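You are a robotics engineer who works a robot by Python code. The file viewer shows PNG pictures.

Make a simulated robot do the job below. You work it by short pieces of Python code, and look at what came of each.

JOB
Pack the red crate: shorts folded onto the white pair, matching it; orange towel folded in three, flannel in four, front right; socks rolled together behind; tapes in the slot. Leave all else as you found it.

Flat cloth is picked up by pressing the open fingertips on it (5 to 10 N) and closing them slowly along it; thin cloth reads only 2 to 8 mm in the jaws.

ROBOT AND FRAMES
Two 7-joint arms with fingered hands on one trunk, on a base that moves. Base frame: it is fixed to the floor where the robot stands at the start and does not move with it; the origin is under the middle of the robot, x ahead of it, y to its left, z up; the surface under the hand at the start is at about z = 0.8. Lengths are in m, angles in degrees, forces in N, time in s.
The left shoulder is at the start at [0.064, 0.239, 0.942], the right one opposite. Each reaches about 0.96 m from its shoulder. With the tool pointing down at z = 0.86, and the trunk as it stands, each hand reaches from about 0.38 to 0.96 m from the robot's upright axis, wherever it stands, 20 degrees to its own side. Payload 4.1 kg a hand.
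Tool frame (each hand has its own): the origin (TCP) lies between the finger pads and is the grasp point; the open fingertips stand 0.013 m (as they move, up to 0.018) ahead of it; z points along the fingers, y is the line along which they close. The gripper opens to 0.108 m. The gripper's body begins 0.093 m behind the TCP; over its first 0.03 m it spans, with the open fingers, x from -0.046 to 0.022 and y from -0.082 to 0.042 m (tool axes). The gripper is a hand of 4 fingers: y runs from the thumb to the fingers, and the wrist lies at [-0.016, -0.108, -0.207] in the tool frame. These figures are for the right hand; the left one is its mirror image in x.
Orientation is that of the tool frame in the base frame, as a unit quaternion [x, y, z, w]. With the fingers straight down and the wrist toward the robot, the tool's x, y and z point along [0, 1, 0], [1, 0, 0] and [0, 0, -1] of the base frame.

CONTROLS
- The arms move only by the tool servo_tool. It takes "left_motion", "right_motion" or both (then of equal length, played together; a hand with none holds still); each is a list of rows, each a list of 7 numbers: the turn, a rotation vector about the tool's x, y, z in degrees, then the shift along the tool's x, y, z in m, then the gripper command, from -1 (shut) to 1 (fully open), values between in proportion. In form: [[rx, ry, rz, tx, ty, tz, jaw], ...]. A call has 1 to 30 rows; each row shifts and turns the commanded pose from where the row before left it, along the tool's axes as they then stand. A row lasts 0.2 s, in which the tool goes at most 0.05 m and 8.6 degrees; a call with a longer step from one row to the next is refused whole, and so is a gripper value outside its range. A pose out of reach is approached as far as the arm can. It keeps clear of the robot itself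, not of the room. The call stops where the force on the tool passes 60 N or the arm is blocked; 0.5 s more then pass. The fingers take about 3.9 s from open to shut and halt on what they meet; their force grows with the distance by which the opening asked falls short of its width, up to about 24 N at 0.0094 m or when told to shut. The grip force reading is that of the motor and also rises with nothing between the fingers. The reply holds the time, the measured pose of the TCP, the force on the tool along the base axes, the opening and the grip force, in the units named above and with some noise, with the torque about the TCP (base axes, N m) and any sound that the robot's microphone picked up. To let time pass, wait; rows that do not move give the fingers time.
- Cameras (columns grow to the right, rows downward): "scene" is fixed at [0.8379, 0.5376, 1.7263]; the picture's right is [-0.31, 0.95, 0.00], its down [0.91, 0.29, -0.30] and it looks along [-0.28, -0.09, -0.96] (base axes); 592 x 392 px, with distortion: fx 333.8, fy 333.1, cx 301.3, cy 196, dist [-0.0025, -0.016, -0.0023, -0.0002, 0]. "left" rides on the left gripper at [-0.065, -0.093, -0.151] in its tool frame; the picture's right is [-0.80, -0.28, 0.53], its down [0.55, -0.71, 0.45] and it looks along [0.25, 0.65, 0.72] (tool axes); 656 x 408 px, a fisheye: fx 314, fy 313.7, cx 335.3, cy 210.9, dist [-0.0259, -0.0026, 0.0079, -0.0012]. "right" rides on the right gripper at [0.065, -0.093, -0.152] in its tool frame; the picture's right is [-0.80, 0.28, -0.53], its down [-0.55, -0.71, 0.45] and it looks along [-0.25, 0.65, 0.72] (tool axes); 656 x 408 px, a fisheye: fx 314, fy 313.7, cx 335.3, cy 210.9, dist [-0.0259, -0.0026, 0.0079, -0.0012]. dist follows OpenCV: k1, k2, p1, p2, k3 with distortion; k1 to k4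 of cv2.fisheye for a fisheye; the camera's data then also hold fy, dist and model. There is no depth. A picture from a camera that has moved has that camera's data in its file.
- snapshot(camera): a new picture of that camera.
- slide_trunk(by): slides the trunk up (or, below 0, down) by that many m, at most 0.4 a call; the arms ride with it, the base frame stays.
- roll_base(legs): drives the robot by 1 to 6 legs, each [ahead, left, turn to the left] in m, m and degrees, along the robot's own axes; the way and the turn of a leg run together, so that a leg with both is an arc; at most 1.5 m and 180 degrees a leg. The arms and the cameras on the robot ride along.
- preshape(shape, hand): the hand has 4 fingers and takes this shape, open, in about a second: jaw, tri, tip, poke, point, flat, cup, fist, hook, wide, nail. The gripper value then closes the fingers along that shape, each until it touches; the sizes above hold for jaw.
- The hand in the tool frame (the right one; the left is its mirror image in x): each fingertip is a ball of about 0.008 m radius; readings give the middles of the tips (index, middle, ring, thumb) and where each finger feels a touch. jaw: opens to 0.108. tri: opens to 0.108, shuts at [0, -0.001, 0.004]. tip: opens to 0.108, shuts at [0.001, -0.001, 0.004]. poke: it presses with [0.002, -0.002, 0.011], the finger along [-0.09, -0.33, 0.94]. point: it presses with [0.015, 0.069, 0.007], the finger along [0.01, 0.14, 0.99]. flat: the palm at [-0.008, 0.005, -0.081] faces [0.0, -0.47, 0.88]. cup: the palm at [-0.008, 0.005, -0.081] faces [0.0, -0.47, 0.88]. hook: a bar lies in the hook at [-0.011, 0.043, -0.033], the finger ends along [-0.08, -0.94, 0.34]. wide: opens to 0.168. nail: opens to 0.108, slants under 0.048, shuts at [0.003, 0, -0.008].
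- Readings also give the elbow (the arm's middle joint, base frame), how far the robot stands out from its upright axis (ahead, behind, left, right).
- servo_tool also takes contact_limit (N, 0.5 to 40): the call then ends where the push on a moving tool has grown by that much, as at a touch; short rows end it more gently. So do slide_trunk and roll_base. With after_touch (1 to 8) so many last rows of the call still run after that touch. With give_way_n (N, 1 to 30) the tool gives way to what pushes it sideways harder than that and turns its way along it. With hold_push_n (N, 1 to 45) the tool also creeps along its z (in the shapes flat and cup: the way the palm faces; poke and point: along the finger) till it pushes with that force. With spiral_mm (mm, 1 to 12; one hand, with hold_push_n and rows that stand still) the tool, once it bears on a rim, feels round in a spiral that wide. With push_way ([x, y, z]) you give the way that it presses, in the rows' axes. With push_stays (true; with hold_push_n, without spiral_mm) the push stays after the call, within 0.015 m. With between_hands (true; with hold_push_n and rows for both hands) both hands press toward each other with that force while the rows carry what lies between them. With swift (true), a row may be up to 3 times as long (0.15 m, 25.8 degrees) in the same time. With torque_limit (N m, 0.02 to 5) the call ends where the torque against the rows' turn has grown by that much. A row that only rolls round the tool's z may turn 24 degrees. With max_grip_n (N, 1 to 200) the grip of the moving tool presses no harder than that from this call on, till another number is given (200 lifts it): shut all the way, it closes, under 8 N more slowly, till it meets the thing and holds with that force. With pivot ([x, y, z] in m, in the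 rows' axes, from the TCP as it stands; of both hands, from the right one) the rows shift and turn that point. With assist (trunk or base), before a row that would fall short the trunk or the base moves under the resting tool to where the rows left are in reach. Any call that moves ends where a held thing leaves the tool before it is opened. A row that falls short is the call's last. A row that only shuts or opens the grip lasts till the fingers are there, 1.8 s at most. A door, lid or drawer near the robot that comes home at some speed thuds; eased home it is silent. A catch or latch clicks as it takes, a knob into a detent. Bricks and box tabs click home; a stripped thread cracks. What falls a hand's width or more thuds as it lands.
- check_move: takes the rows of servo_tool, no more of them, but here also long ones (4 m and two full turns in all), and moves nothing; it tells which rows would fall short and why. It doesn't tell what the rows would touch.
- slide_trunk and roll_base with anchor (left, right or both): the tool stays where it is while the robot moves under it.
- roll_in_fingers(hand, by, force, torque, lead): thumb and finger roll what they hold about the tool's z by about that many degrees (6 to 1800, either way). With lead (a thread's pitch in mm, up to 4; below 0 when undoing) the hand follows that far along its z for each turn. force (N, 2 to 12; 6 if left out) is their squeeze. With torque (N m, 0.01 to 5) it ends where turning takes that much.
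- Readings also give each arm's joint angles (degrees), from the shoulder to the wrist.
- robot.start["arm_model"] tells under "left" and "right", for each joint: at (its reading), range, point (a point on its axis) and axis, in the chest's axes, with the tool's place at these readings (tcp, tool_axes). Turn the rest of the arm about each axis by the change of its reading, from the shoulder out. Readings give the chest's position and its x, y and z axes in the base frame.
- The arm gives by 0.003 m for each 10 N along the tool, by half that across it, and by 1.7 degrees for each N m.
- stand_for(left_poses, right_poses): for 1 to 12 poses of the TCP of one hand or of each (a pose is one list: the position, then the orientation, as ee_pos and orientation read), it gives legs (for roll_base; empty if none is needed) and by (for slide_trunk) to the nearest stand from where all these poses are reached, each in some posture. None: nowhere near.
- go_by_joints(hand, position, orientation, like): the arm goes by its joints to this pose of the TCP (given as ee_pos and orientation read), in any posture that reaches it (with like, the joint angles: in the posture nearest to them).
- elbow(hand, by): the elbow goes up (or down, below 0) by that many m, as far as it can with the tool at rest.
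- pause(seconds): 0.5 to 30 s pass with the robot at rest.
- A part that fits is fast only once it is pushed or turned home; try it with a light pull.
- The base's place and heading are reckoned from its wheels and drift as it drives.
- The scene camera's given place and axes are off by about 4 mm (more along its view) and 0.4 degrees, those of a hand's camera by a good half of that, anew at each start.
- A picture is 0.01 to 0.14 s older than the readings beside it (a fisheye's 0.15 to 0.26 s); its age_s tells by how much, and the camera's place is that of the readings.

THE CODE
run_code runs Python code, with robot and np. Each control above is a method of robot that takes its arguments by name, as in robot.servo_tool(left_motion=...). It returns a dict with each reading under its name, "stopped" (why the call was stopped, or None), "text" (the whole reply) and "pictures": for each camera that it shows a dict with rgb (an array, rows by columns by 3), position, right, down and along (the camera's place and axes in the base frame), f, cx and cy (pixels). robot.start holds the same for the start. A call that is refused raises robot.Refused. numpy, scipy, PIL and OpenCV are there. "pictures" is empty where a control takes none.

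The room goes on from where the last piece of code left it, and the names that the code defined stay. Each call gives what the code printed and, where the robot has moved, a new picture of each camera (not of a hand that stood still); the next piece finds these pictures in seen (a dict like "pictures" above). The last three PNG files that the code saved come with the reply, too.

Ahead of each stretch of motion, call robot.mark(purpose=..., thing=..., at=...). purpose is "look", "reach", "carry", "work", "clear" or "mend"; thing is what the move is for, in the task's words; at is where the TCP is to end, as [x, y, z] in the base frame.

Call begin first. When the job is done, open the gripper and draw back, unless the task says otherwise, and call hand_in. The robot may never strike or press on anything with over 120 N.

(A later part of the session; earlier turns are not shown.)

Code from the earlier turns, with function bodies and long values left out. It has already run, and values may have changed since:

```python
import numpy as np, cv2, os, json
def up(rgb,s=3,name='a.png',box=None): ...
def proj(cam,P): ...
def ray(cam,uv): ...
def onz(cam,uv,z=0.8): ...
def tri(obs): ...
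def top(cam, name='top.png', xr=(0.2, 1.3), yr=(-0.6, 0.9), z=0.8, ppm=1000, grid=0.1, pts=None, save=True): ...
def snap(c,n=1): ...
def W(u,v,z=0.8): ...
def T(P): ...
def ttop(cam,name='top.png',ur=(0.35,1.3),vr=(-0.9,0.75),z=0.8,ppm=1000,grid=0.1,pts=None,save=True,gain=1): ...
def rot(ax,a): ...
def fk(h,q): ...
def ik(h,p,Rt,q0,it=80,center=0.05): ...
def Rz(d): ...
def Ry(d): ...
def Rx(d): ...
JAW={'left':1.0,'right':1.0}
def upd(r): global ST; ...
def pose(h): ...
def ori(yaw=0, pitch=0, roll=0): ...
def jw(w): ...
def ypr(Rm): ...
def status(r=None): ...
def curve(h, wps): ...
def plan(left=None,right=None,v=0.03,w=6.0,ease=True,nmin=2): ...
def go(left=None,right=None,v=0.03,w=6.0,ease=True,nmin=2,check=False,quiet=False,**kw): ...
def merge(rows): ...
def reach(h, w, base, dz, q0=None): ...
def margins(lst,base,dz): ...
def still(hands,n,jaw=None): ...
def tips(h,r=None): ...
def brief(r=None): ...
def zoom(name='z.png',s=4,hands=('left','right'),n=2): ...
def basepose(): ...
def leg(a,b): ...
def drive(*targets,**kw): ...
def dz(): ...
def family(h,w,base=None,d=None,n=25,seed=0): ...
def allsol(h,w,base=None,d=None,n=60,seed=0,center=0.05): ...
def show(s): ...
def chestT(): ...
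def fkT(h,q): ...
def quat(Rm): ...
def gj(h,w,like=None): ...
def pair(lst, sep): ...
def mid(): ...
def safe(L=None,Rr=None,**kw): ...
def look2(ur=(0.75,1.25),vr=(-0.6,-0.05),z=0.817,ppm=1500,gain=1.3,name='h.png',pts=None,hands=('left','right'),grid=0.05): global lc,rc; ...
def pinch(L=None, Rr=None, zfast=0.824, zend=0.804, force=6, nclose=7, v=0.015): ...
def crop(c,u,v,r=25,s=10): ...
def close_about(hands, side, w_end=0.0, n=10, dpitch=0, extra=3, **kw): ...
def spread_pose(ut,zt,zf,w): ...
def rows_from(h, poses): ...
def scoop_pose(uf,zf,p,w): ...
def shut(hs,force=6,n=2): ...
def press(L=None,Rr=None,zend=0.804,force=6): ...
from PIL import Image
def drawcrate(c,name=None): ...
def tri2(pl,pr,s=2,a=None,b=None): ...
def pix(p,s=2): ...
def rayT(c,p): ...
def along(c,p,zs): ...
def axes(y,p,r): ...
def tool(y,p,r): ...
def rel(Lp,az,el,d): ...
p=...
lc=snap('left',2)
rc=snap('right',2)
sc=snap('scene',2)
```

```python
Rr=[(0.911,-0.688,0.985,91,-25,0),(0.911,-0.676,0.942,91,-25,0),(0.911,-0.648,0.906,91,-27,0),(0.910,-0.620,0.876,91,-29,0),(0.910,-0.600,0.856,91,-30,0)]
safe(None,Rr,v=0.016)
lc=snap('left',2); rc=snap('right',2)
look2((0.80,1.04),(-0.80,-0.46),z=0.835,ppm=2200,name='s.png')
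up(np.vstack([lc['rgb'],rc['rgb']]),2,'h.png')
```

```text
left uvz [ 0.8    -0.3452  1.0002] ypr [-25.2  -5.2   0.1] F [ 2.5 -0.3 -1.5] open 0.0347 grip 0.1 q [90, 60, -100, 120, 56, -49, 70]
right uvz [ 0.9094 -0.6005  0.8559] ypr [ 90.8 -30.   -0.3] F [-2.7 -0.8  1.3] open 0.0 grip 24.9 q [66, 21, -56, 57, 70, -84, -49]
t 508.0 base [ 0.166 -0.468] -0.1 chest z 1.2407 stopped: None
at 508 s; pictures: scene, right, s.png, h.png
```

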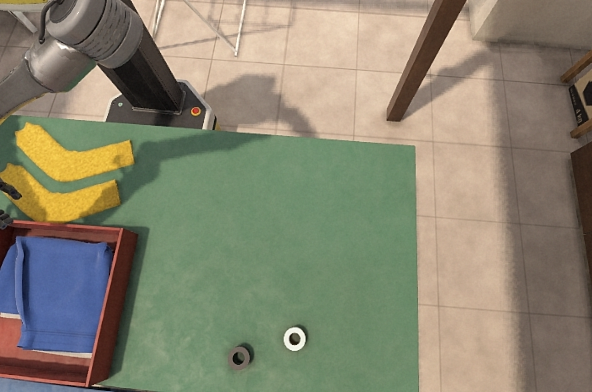

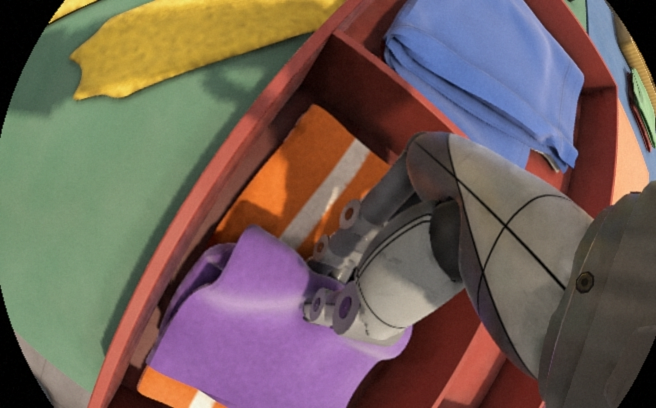

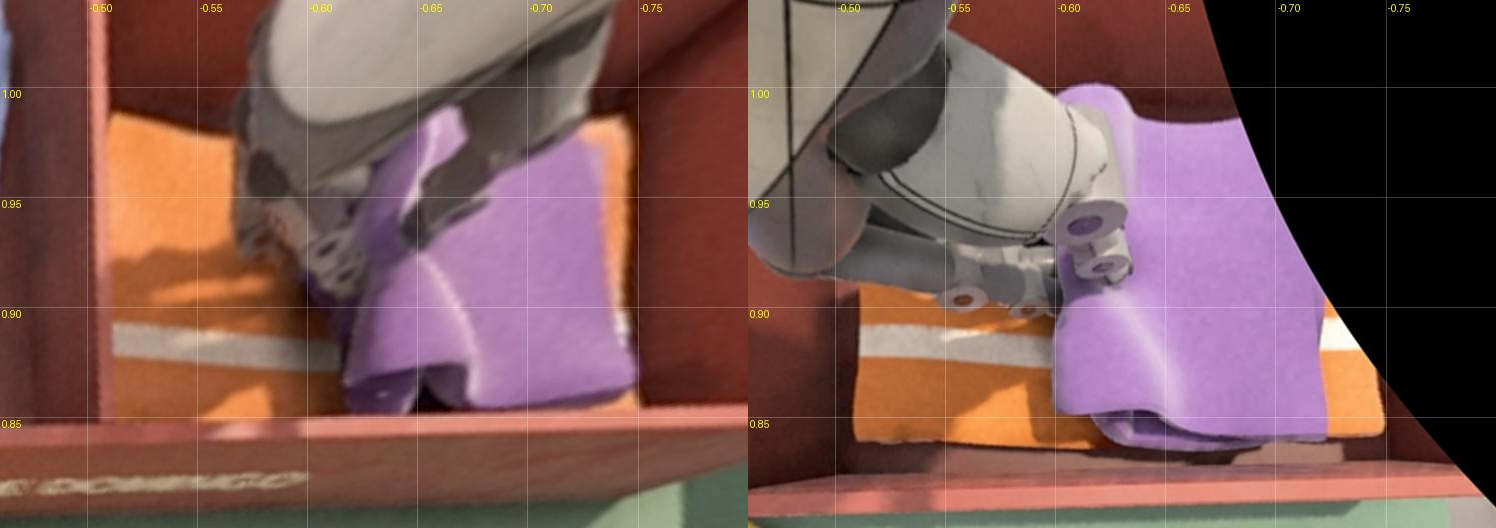

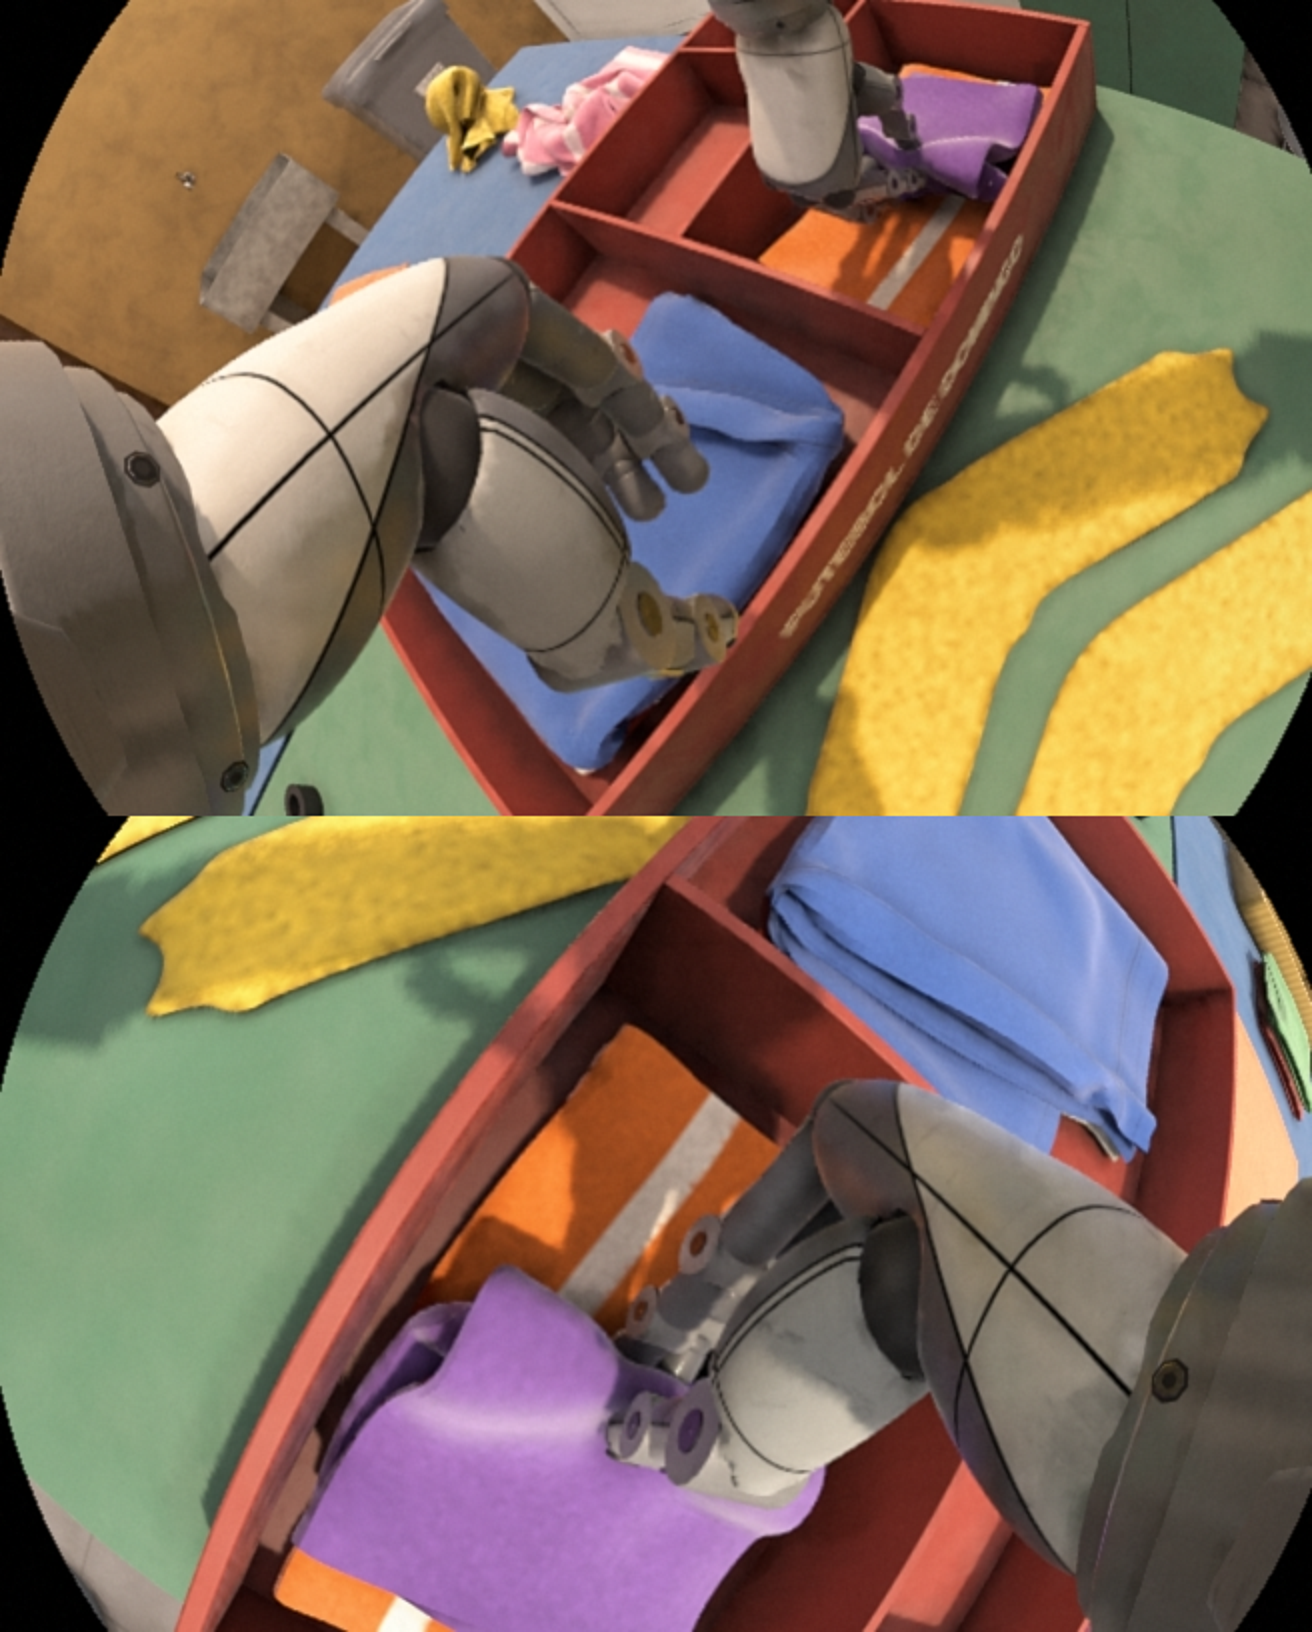

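```python
go(None,[(0.910,-0.596,0.849,91,-32,0)],v=0.006,quiet=True)
robot.mark(purpose='clear',thing='flannel',at=W(0.90,-0.58,0.95).tolist())
go(None,[(0.910,-0.594,0.852,91,-32,0,0.03)],v=0.003,nmin=5,quiet=True)
go(None,[(0.910,-0.575,0.862,91,-28,0,0.034),(0.910,-0.570,0.89,91,-20,0,0.036)],v=0.012,quiet=True)
safe(None,[(0.90,-0.58,0.93,85,-14,0,0.036),(0.86,-0.62,0.98,60,-8,0,0.036)],v=0.025,w=8)
lc=snap('left',2); rc=snap('right',2)
look2((0.80,1.04),(-0.80,-0.46),z=0.84,ppm=2200,name='s.png')
up(np.vstack([lc['rgb'],rc['rgb']]),2,'h.png')
```

```text
left uvz [ 0.7999 -0.3459  1.0003] ypr [-25.2  -5.2   0.1] F [ 2.3 -0.3  0.9] open 0.0347 grip 0.0 q [90, 60, -100, 120, 56, -49, 70]
right uvz [ 0.859  -0.62    0.9792] ypr [60.3 -8.  -0.2] F [-1.2  0.2  0.1] open 0.036 grip 0.1 q [54, 40, -39, 96, 71, -81, -8]
t 515.9 base [ 0.166 -0.468] -0.1 chest z 1.2412 stopped: None
at 516 s; pictures: scene, right, s.png, h.png
```

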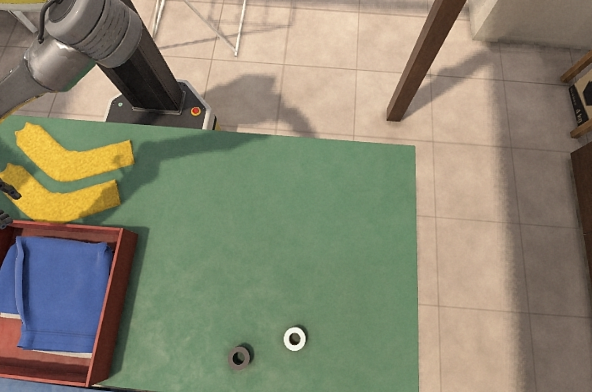

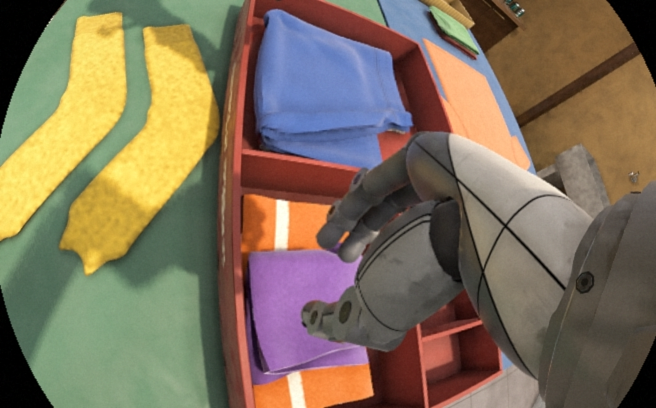

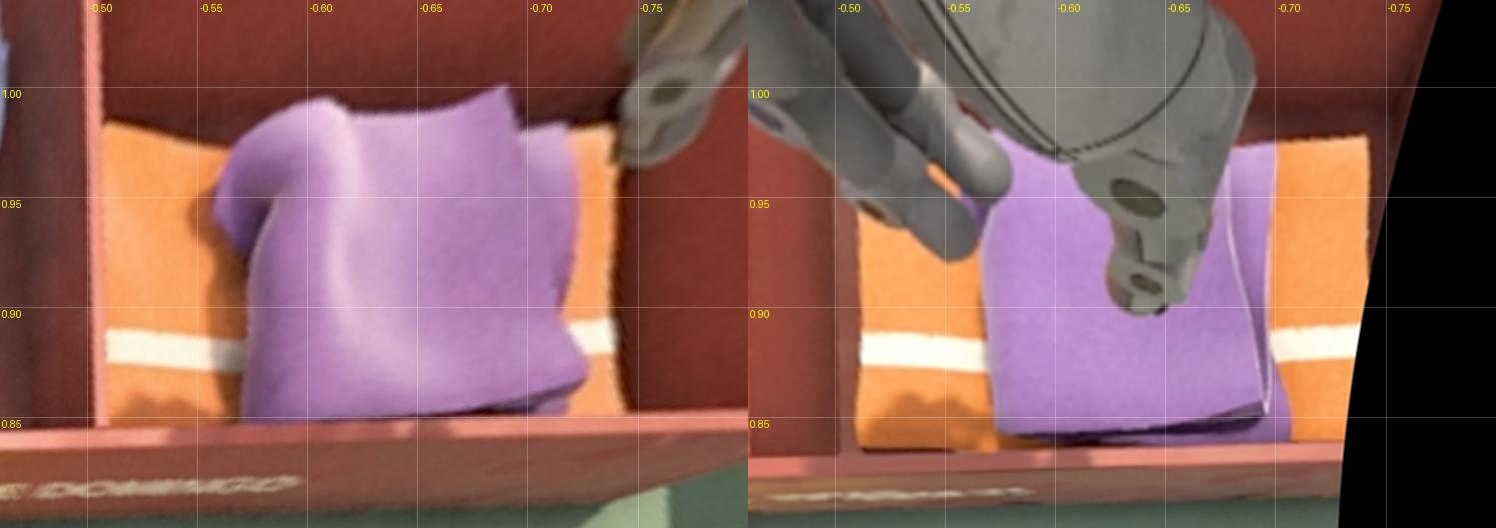

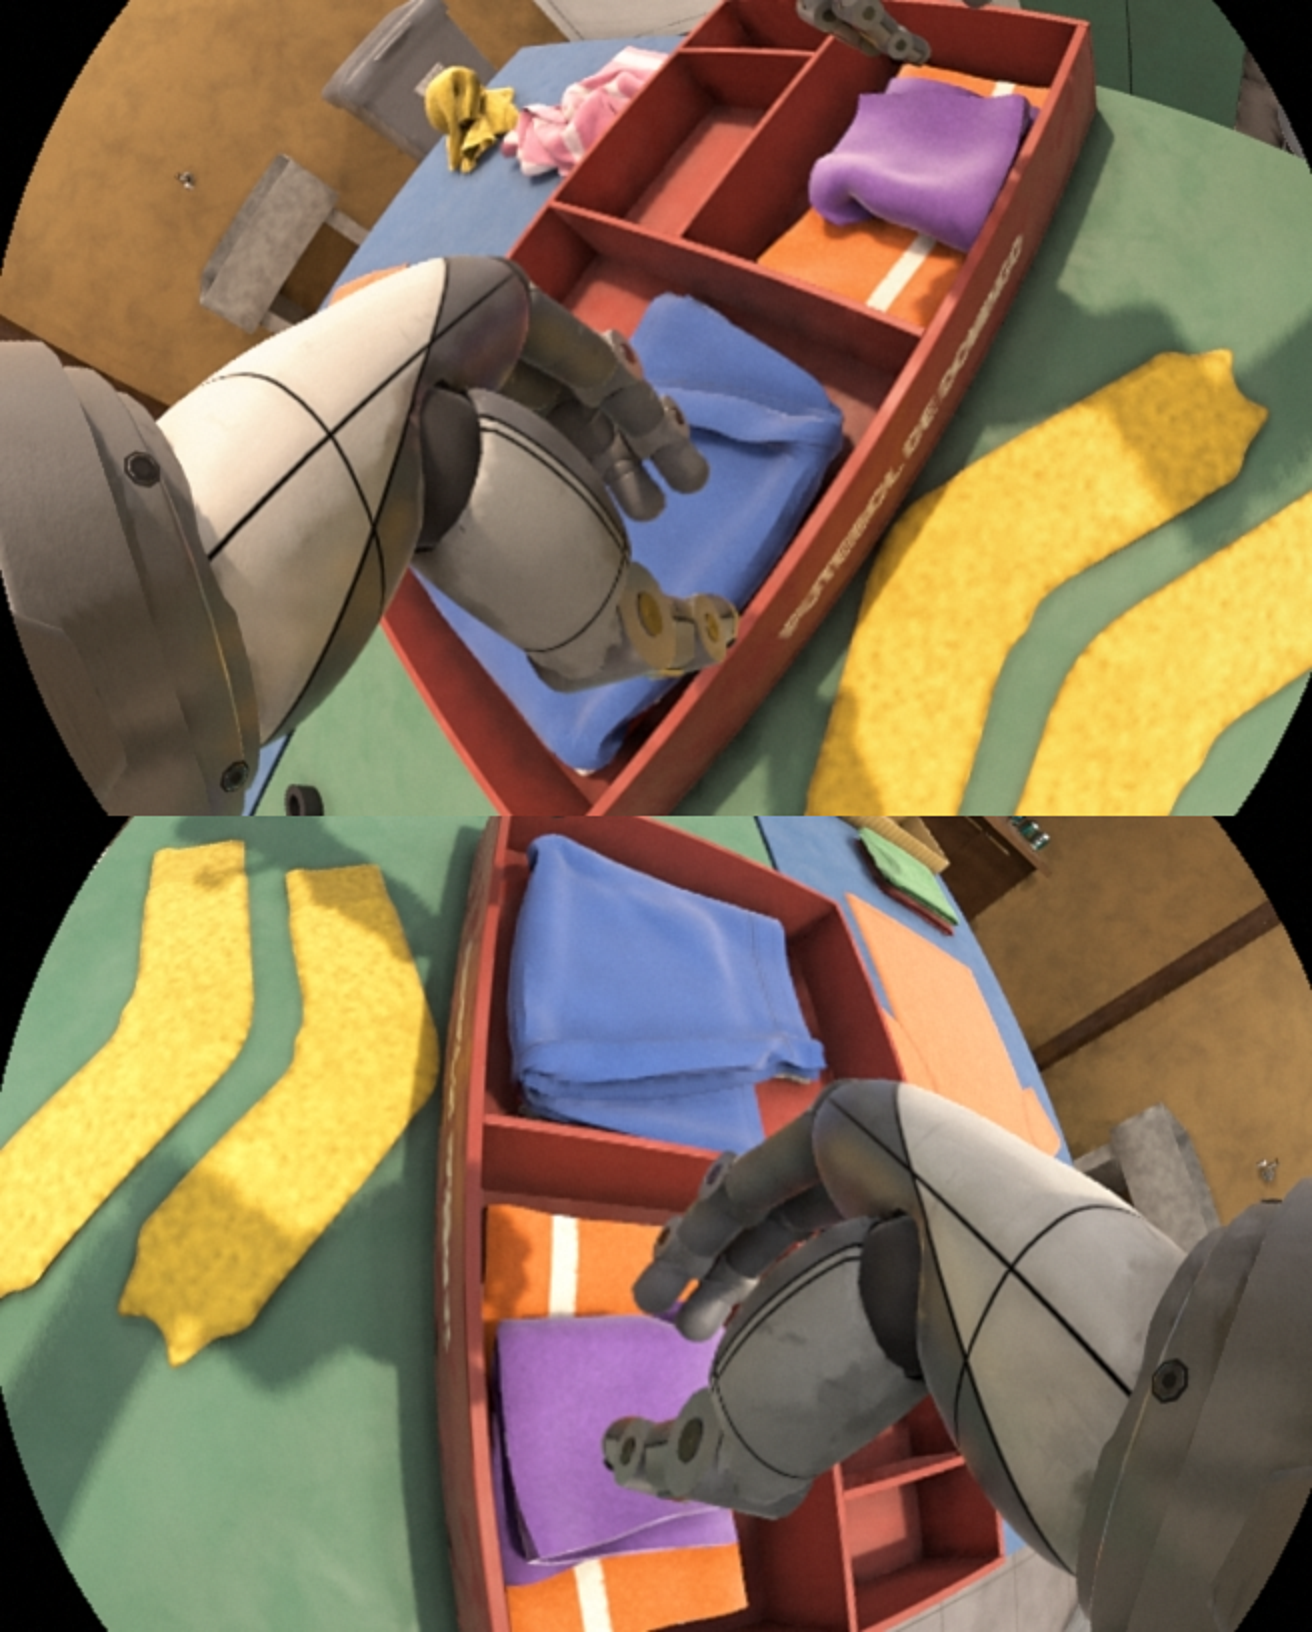

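```python
lc=snap('left',4); rc=snap('right',4)
a=np.array(Image.fromarray(lc['rgb']).crop((385,20,535,145)).resize((1050,875),Image.BICUBIC)).astype(float)
b=np.array(Image.fromarray(rc['rgb']).crop((230,235,380,400)).resize((795,875),Image.BICUBIC)).astype(float)
Image.fromarray((255*(np.hstack([a,b])/255)**0.75).astype(np.uint8)).save('h.png')
```

```text
at 516 s; pictures: h.png
```

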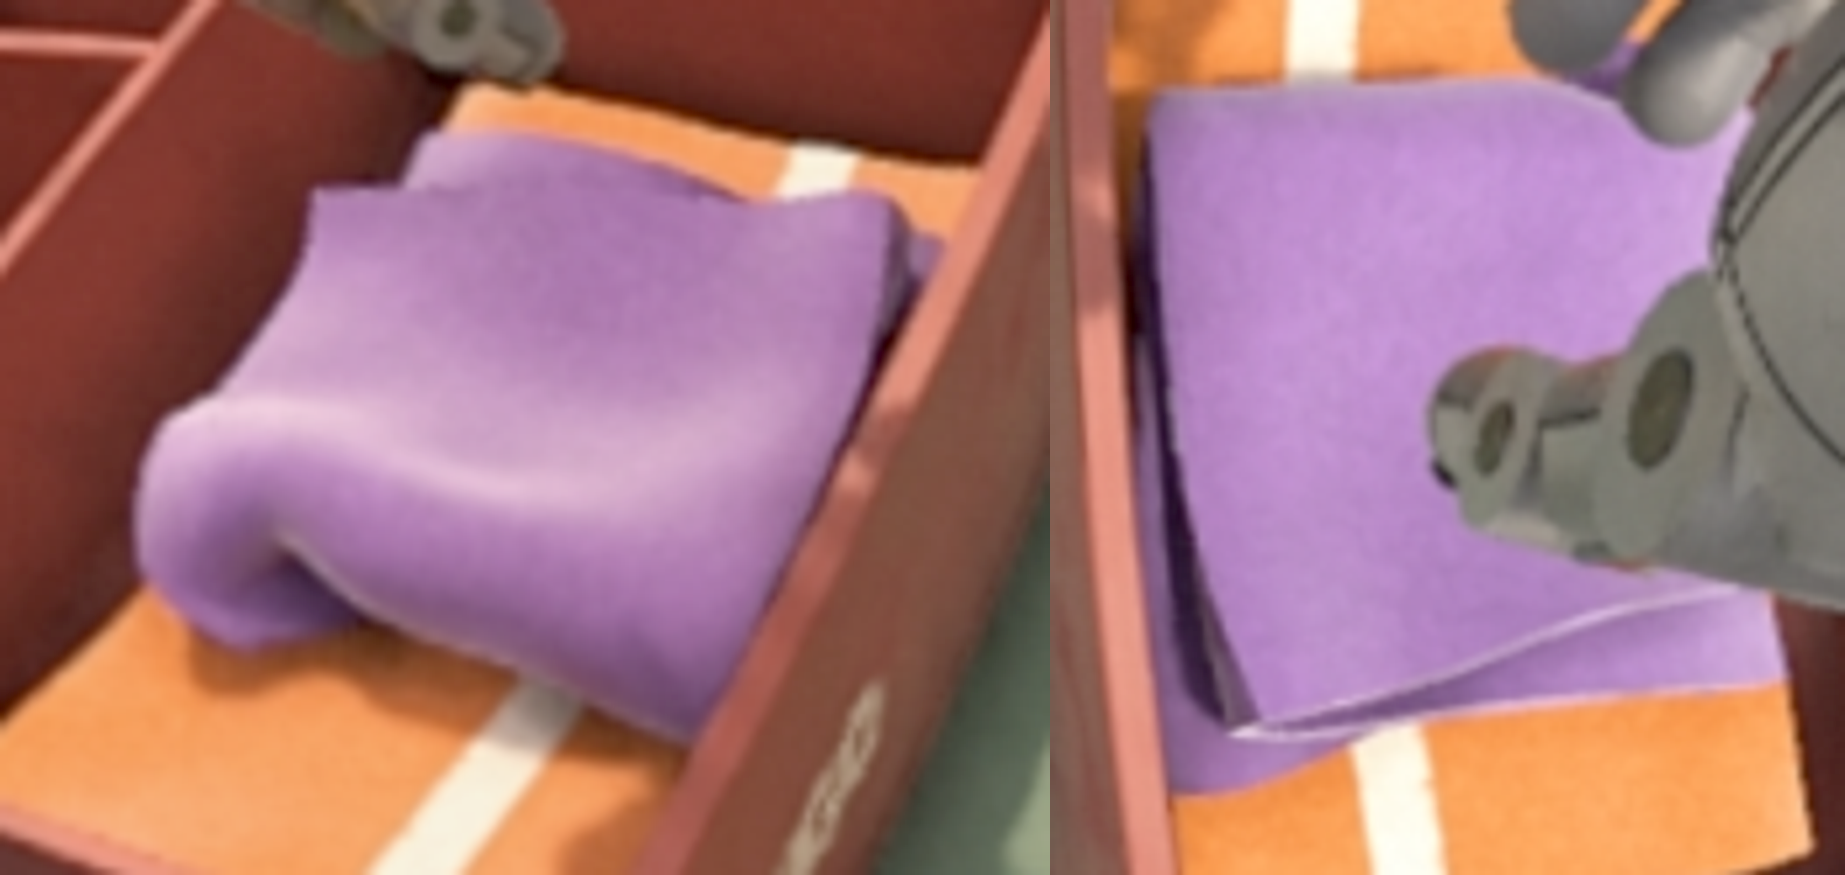

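```python
robot.mark(purpose='look',thing='flannel',at=W(0.99,-0.73,0.93).tolist())
safe(None,[(0.93,-0.68,0.965,78,15,0,0.036),(0.99,-0.73,0.935,85,36,0,0.036)],v=0.03,w=8)
rc=snap('right',4)
up(rc['rgb'],2,'s.png')
p=np.array(proj(rc,W(0.91,-0.68,0.84))).ravel().astype(int)
b=np.array(Image.fromarray(rc['rgb']).crop((p[0]-130,p[1]-110,p[0]+130,p[1]+90)).resize((1300,1000),Image.BICUBIC)).astype(float)
Image.fromarray((255*(b/255)**0.75).astype(np.uint8)).save('h.png')
```

```text
NOT RUN: right hand would fall short: row 7, 8, 9 (row 7: the arm is stretched; short by 0.019 m and 5.0 degrees; no clear posture reaches the last pose from here; it does with the base 0.1 m ahead and 0.0 to the left and the trunk moved by -0.15; with assist the robot looks for a place from which the rows are in reach)
right fingertips at the last pose, as now bent (base frame): [[1.118, -0.467, 0.947], [1.135, -0.465, 0.947], [1.154, -0.464, 0.951], [1.134, -0.507, 0.918]]
Traceback (most recent call last):
  File "code118", line 2, in <module>
    safe(None,[(0.93,-0.68,0.965,78,15,0,0.036),(0.99,-0.73,0.935,85,36,0,0.036)],v=0.03,w=8)
    ~~~~^^^^^^^^^^^^^^^^^^^^^^^^^^^^^^^^^^^^^^^^^^^^^^^^^^^^^^^^^^^^^^^^^^^^^^^^^^^^^^^^^^^^^
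  File "code23", line 16, in safe
    print('NOT RUN:',c['text'][:500]);raise SystemExit
                                      ^^^^^^^^^^^^^^^^
SystemExit
at 516 s; pictures: scene
```

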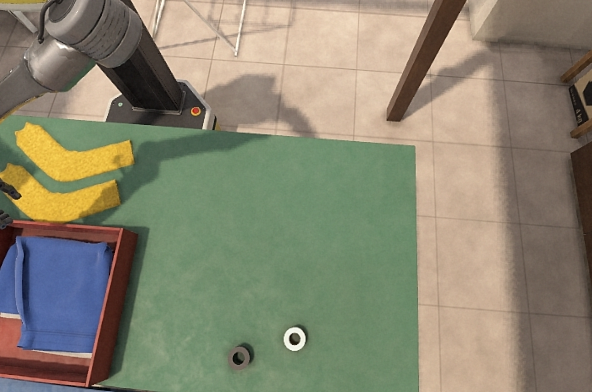

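```python
safe(None,[(0.89,-0.70,0.965,68,10,0,0.036),(0.915,-0.765,0.93,76,26,0,0.036)],v=0.03,w=8)
rc=snap('right',4)
up(rc['rgb'],2,'s.png')
p=np.array(proj(rc,W(0.91,-0.68,0.84))).ravel().astype(int)
b=np.array(Image.fromarray(rc['rgb']).crop((p[0]-130,p[1]-110,p[0]+130,p[1]+90)).resize((1300,1000),Image.BICUBIC)).astype(float)
Image.fromarray((255*(b/255)**0.75).astype(np.uint8)).save('h.png')
```

```text
left uvz [ 0.7999 -0.3464  1.0004] ypr [-25.2  -5.2   0.1] F [ 3.3  0.9 -0.5] open 0.0347 grip 0.0 q [90, 60, -100, 120, 56, -49, 70]
right uvz [ 0.9152 -0.7642  0.9304] ypr [75.5 26.2  0.3] F [-1.5 -2.3  0.9] open 0.036 grip 0.0 q [49, 40, -16, 54, 105, -81, -74]
t 518.6 base [ 0.166 -0.468] -0.1 chest z 1.2412 stopped: None
at 519 s; pictures: scene, right, s.png, h.png
```

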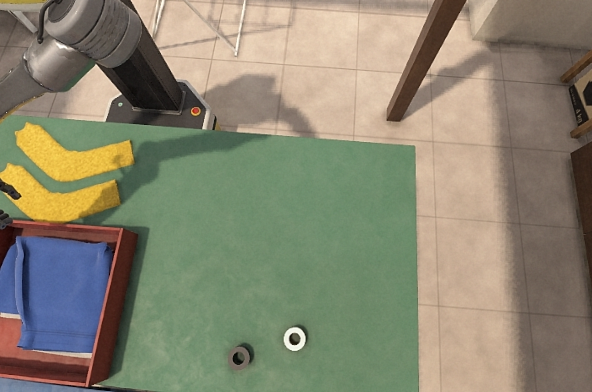

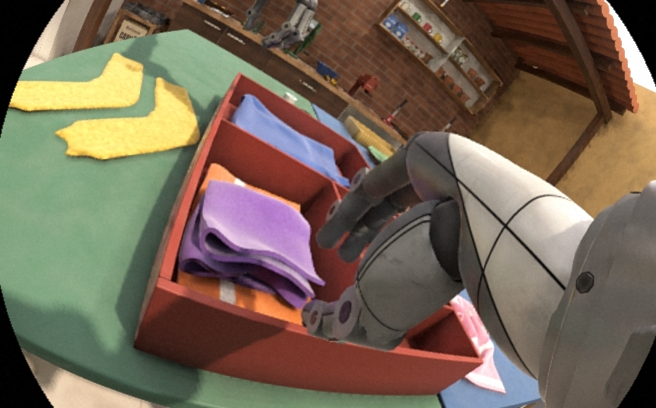

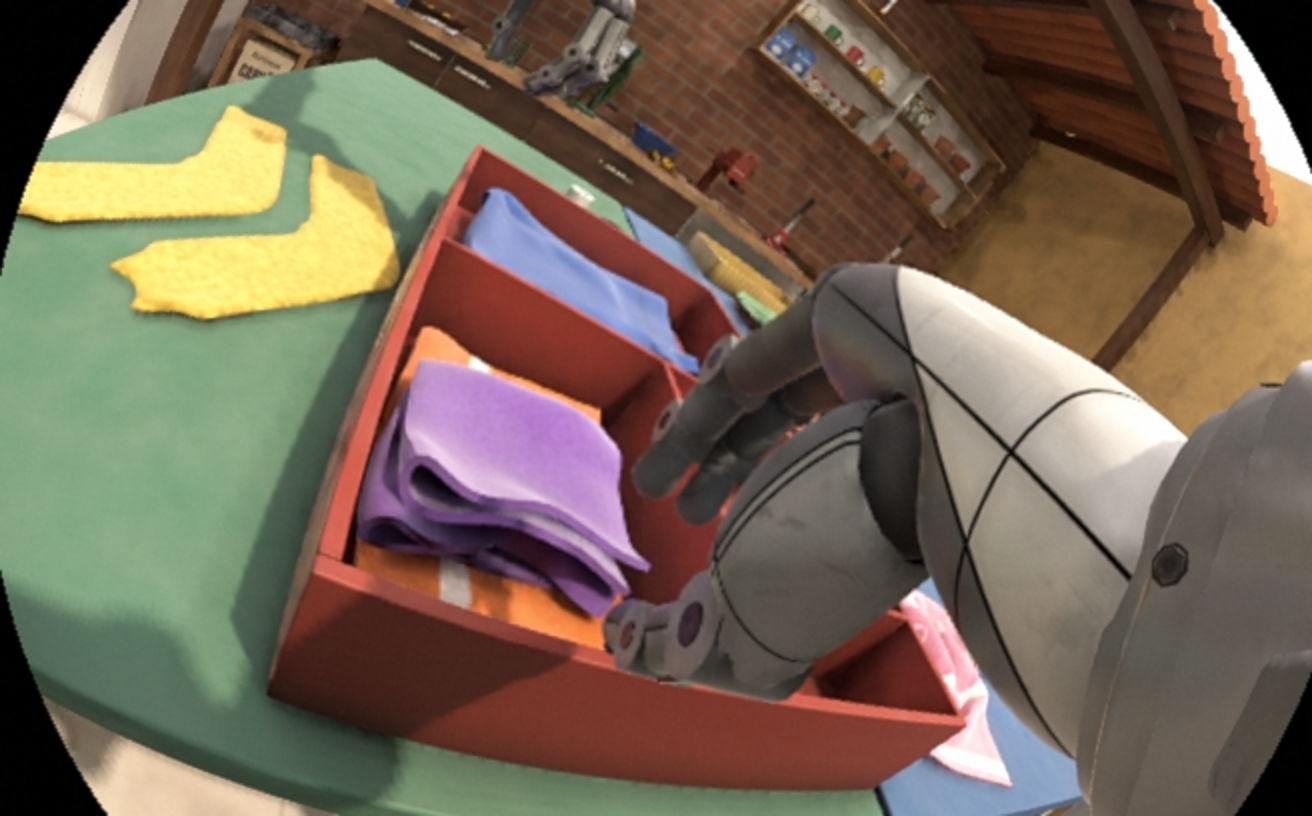

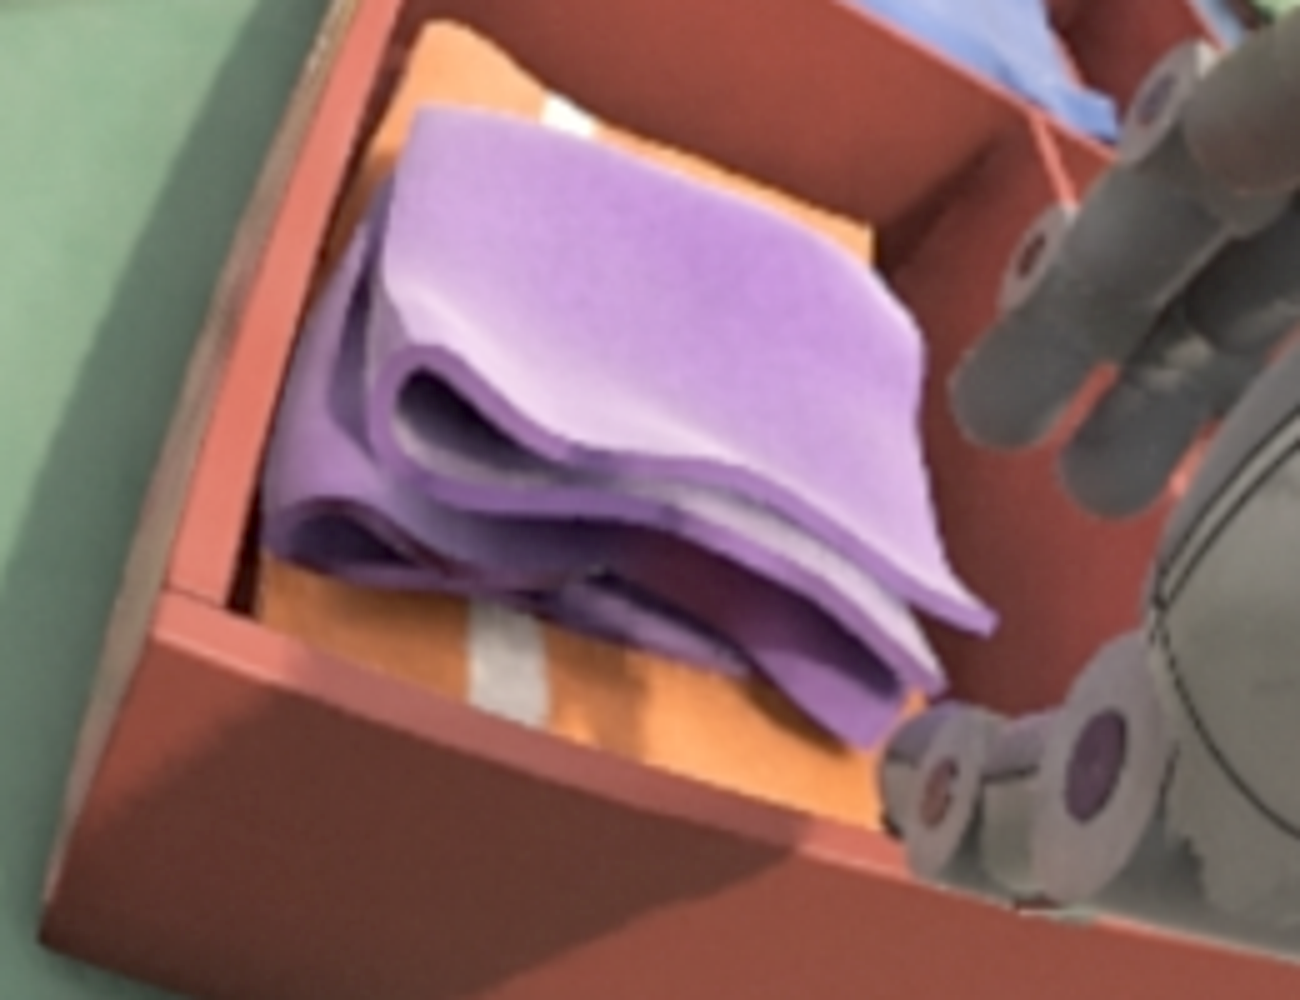

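```python
def cp(x,y): return (p[0]-130+(x+.5)/5-.5,p[1]-110+(y+.5)/5-.5)
for n,(x_,y_) in dict(L1near=(290,565),L1mid=(500,598),L1b=(620,635),L1c=(740,675),L2corner=(870,748),L3corner=(940,690),L4corner=(992,630),towelcorner=(925,690),towelL=(872,228)).items():
    print(n,along(rc,cp(x_,y_),[0.825,0.835,0.85,0.865]))
rcF=rc
rc=snap('right',8)
q=cp(650,620)
b=np.array(Image.fromarray(rc['rgb']).crop((int(q[0])-60,int(q[1])-35,int(q[0])+60,int(q[1])+40)).resize((1440,900),Image.LANCZOS)).astype(float)
Image.fromarray((255*np.clip(b/220,0,1)**0.7).astype(np.uint8)).save('h.png')
```

```text
L1near [[0.846, -0.703, 0.825], [0.844, -0.713, 0.835], [0.842, -0.727, 0.85], [0.84, -0.741, 0.865]]
L1mid [[0.886, -0.691, 0.825], [0.882, -0.701, 0.835], [0.877, -0.716, 0.85], [0.872, -0.731, 0.865]]
L1b [[0.911, -0.688, 0.825], [0.906, -0.698, 0.835], [0.899, -0.714, 0.85], [0.892, -0.729, 0.865]]
L1c [[0.937, -0.687, 0.825], [0.931, -0.697, 0.835], [0.922, -0.713, 0.85], [0.913, -0.728, 0.865]]
L2corner [[0.967, -0.695, 0.825], [0.96, -0.705, 0.835], [0.948, -0.719, 0.85], [0.937, -0.734, 0.865]]
L3corner [[0.988, -0.671, 0.825], [0.98, -0.682, 0.835], [0.967, -0.698, 0.85], [0.954, -0.715, 0.865]]
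L4corner [[1.008, -0.644, 0.825], [0.998, -0.657, 0.835], [0.983, -0.675, 0.85], [0.969, -0.694, 0.865]]
towelcorner [[0.984, -0.672, 0.825], [0.976, -0.683, 0.835], [0.963, -0.7, 0.85], [0.95, -0.716, 0.865]]
towelL [[0.991, -0.482, 0.825], [0.982, -0.502, 0.835], [0.969, -0.533, 0.85], [0.956, -0.563, 0.865]]
at 519 s; pictures: h.png
```

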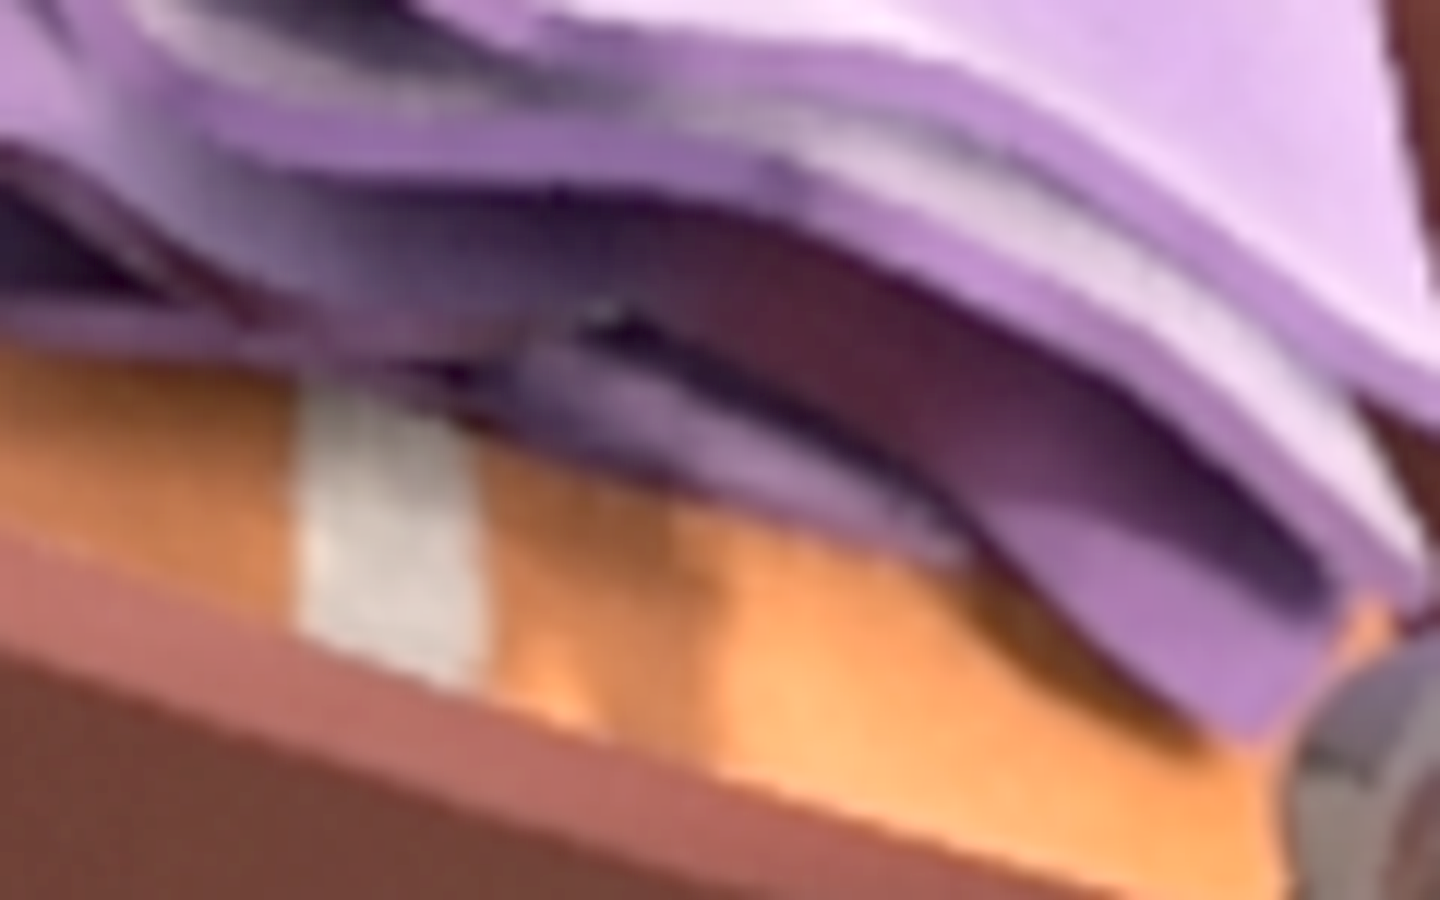

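```python
robot.mark(purpose='mend',thing='flannel',at=W(0.906,-0.594,0.857).tolist())
safe([(0.79,-0.36,0.985,-32,6,0)]*1 and [(0.795,-0.35,0.995,-27,0,0),(0.79,-0.355,0.99,-30,4,0),(0.79,-0.36,0.985,-32,6,0)],[(0.91,-0.66,0.945,85,-5,0,0.038),(0.906,-0.583,0.91,91,-26,0,0.038),(0.906,-0.580,0.864,91,-28,0,0.038)],v=0.028,w=8,quiet=True)
safe(None,[(0.906,-0.594,0.858,91,-30,0,0.038)],v=0.008)
lc=snap('left',2); rc=snap('right',2)
up(np.vstack([lc['rgb'],rc['rgb']]),2,'h.png')
```

```text
left uvz [ 0.7906 -0.36    0.985 ] ypr [-31.8   5.7   0. ] F [2.1 1.9 1.2] open 0.0347 grip 0.1 q [80, 62, -96, 123, 34, -44, 75]
right uvz [ 0.9058 -0.5939  0.8577] ypr [ 90.9 -29.9  -0.3] F [-2.7  1.6  0.8] open 0.0388 grip 0.1 q [65, 21, -55, 58, 68, -85, -48]
t 523.1 base [ 0.166 -0.468] -0.1 chest z 1.2415 stopped: None
at 523 s; pictures: scene, right, left, h.png
```

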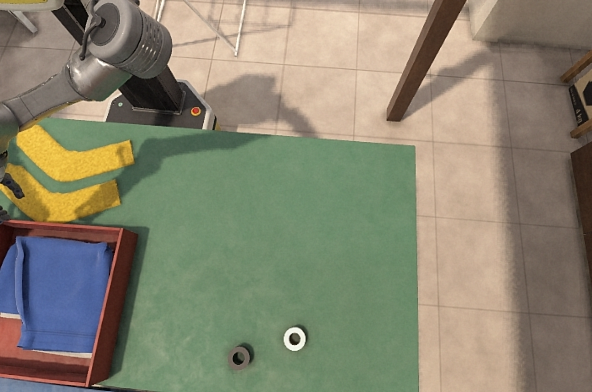

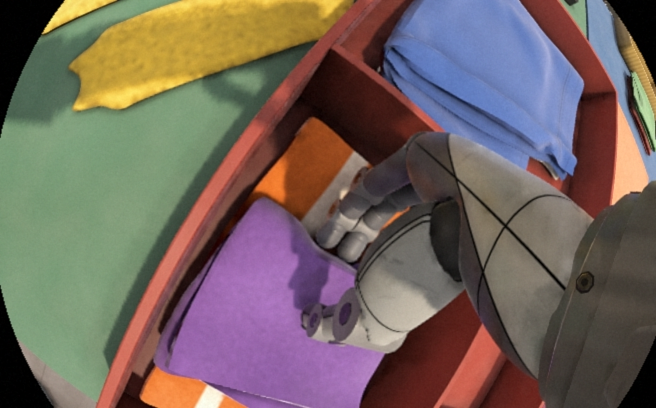

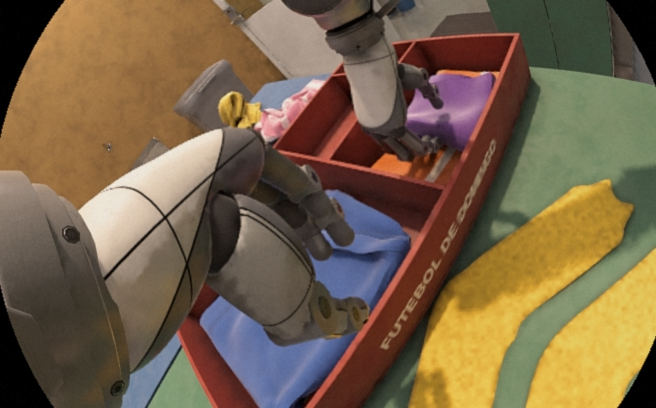

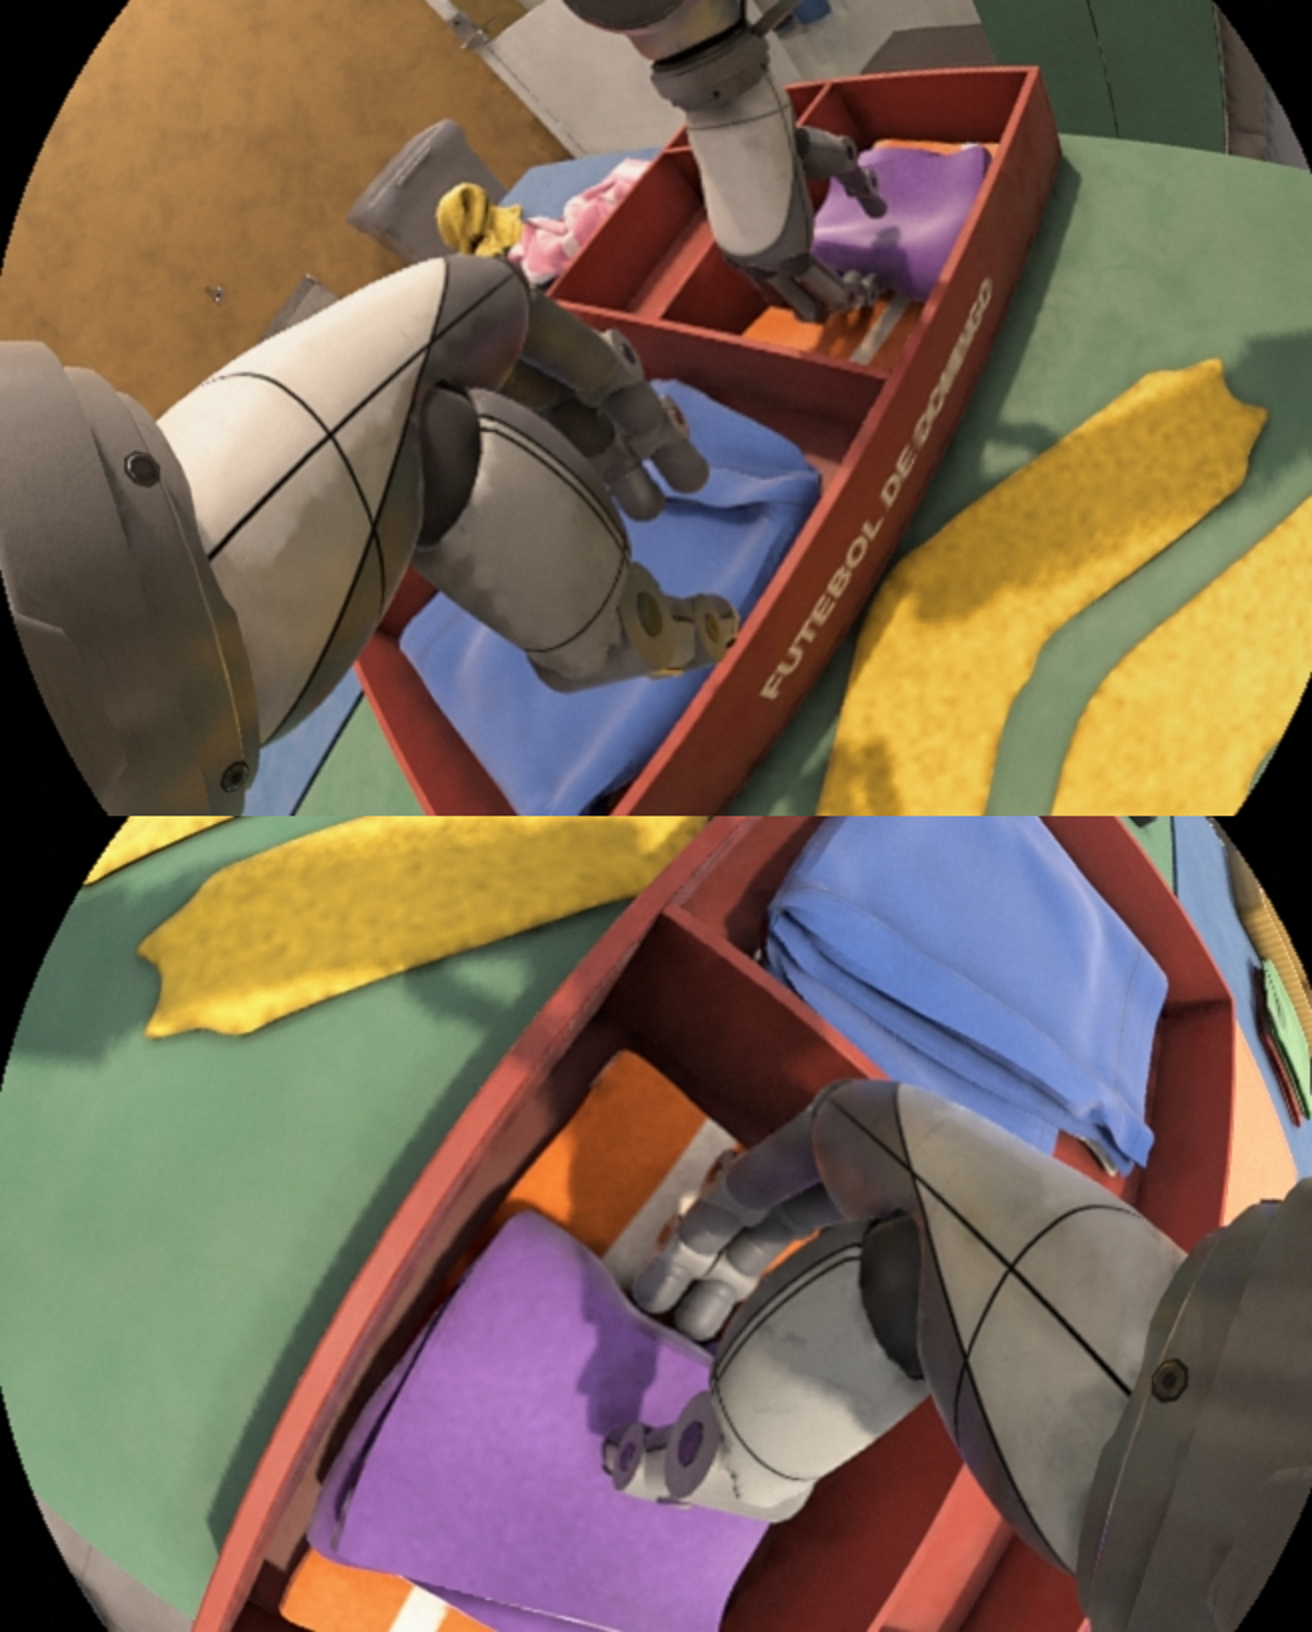

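```python
go(None,[(0.906,-0.598,0.850,91,-30,0,0.038),(0.906,-0.606,0.849,91,-30,0,0.038)],v=0.006,quiet=True)
JAW['right']=-1
r=robot.servo_tool(right_motion=[[0,0,0,0,0,0,-1]]*2); upd(r); status()
safe(None,[(0.907,-0.625,0.90,91,-34,0),(0.908,-0.665,0.975,91,-40,0)],v=0.018)
lc=snap('left',2); rc=snap('right',2)
up(np.vstack([lc['rgb'],rc['rgb']]),2,'h.png')
```

```text
left uvz [ 0.7906 -0.3601  0.985 ] ypr [-31.8   5.7   0. ] F [2.1 1.8 1.2] open 0.0347 grip 0.1 q [80, 62, -96, 123, 34, -44, 75]
right uvz [ 0.9061 -0.6063  0.8491] ypr [ 91.1 -30.4  -0.2] F [-1.2  2.4  1. ] open 0.0 grip 23.9 q [65, 21, -55, 57, 68, -84, -49]
t 527.4 base [ 0.166 -0.468] -0.1 chest z 1.2415 stopped: None
left uvz [ 0.7906 -0.3605  0.9851] ypr [-31.8   5.7   0. ] F [2.9 0.5 0.4] open 0.0347 grip 0.1 q [80, 62, -96, 123, 34, -44, 75]
right uvz [ 0.9084 -0.666   0.9752] ypr [ 91.  -39.8   0.4] F [-3.2  1.4 -1.3] open 0.0 grip 23.9 q [72, 30, -56, 66, 71, -99, -45]
t 529.9 base [ 0.166 -0.468] -0.1 chest z 1.24 stopped: None
at 530 s; pictures: scene, right, h.png
```

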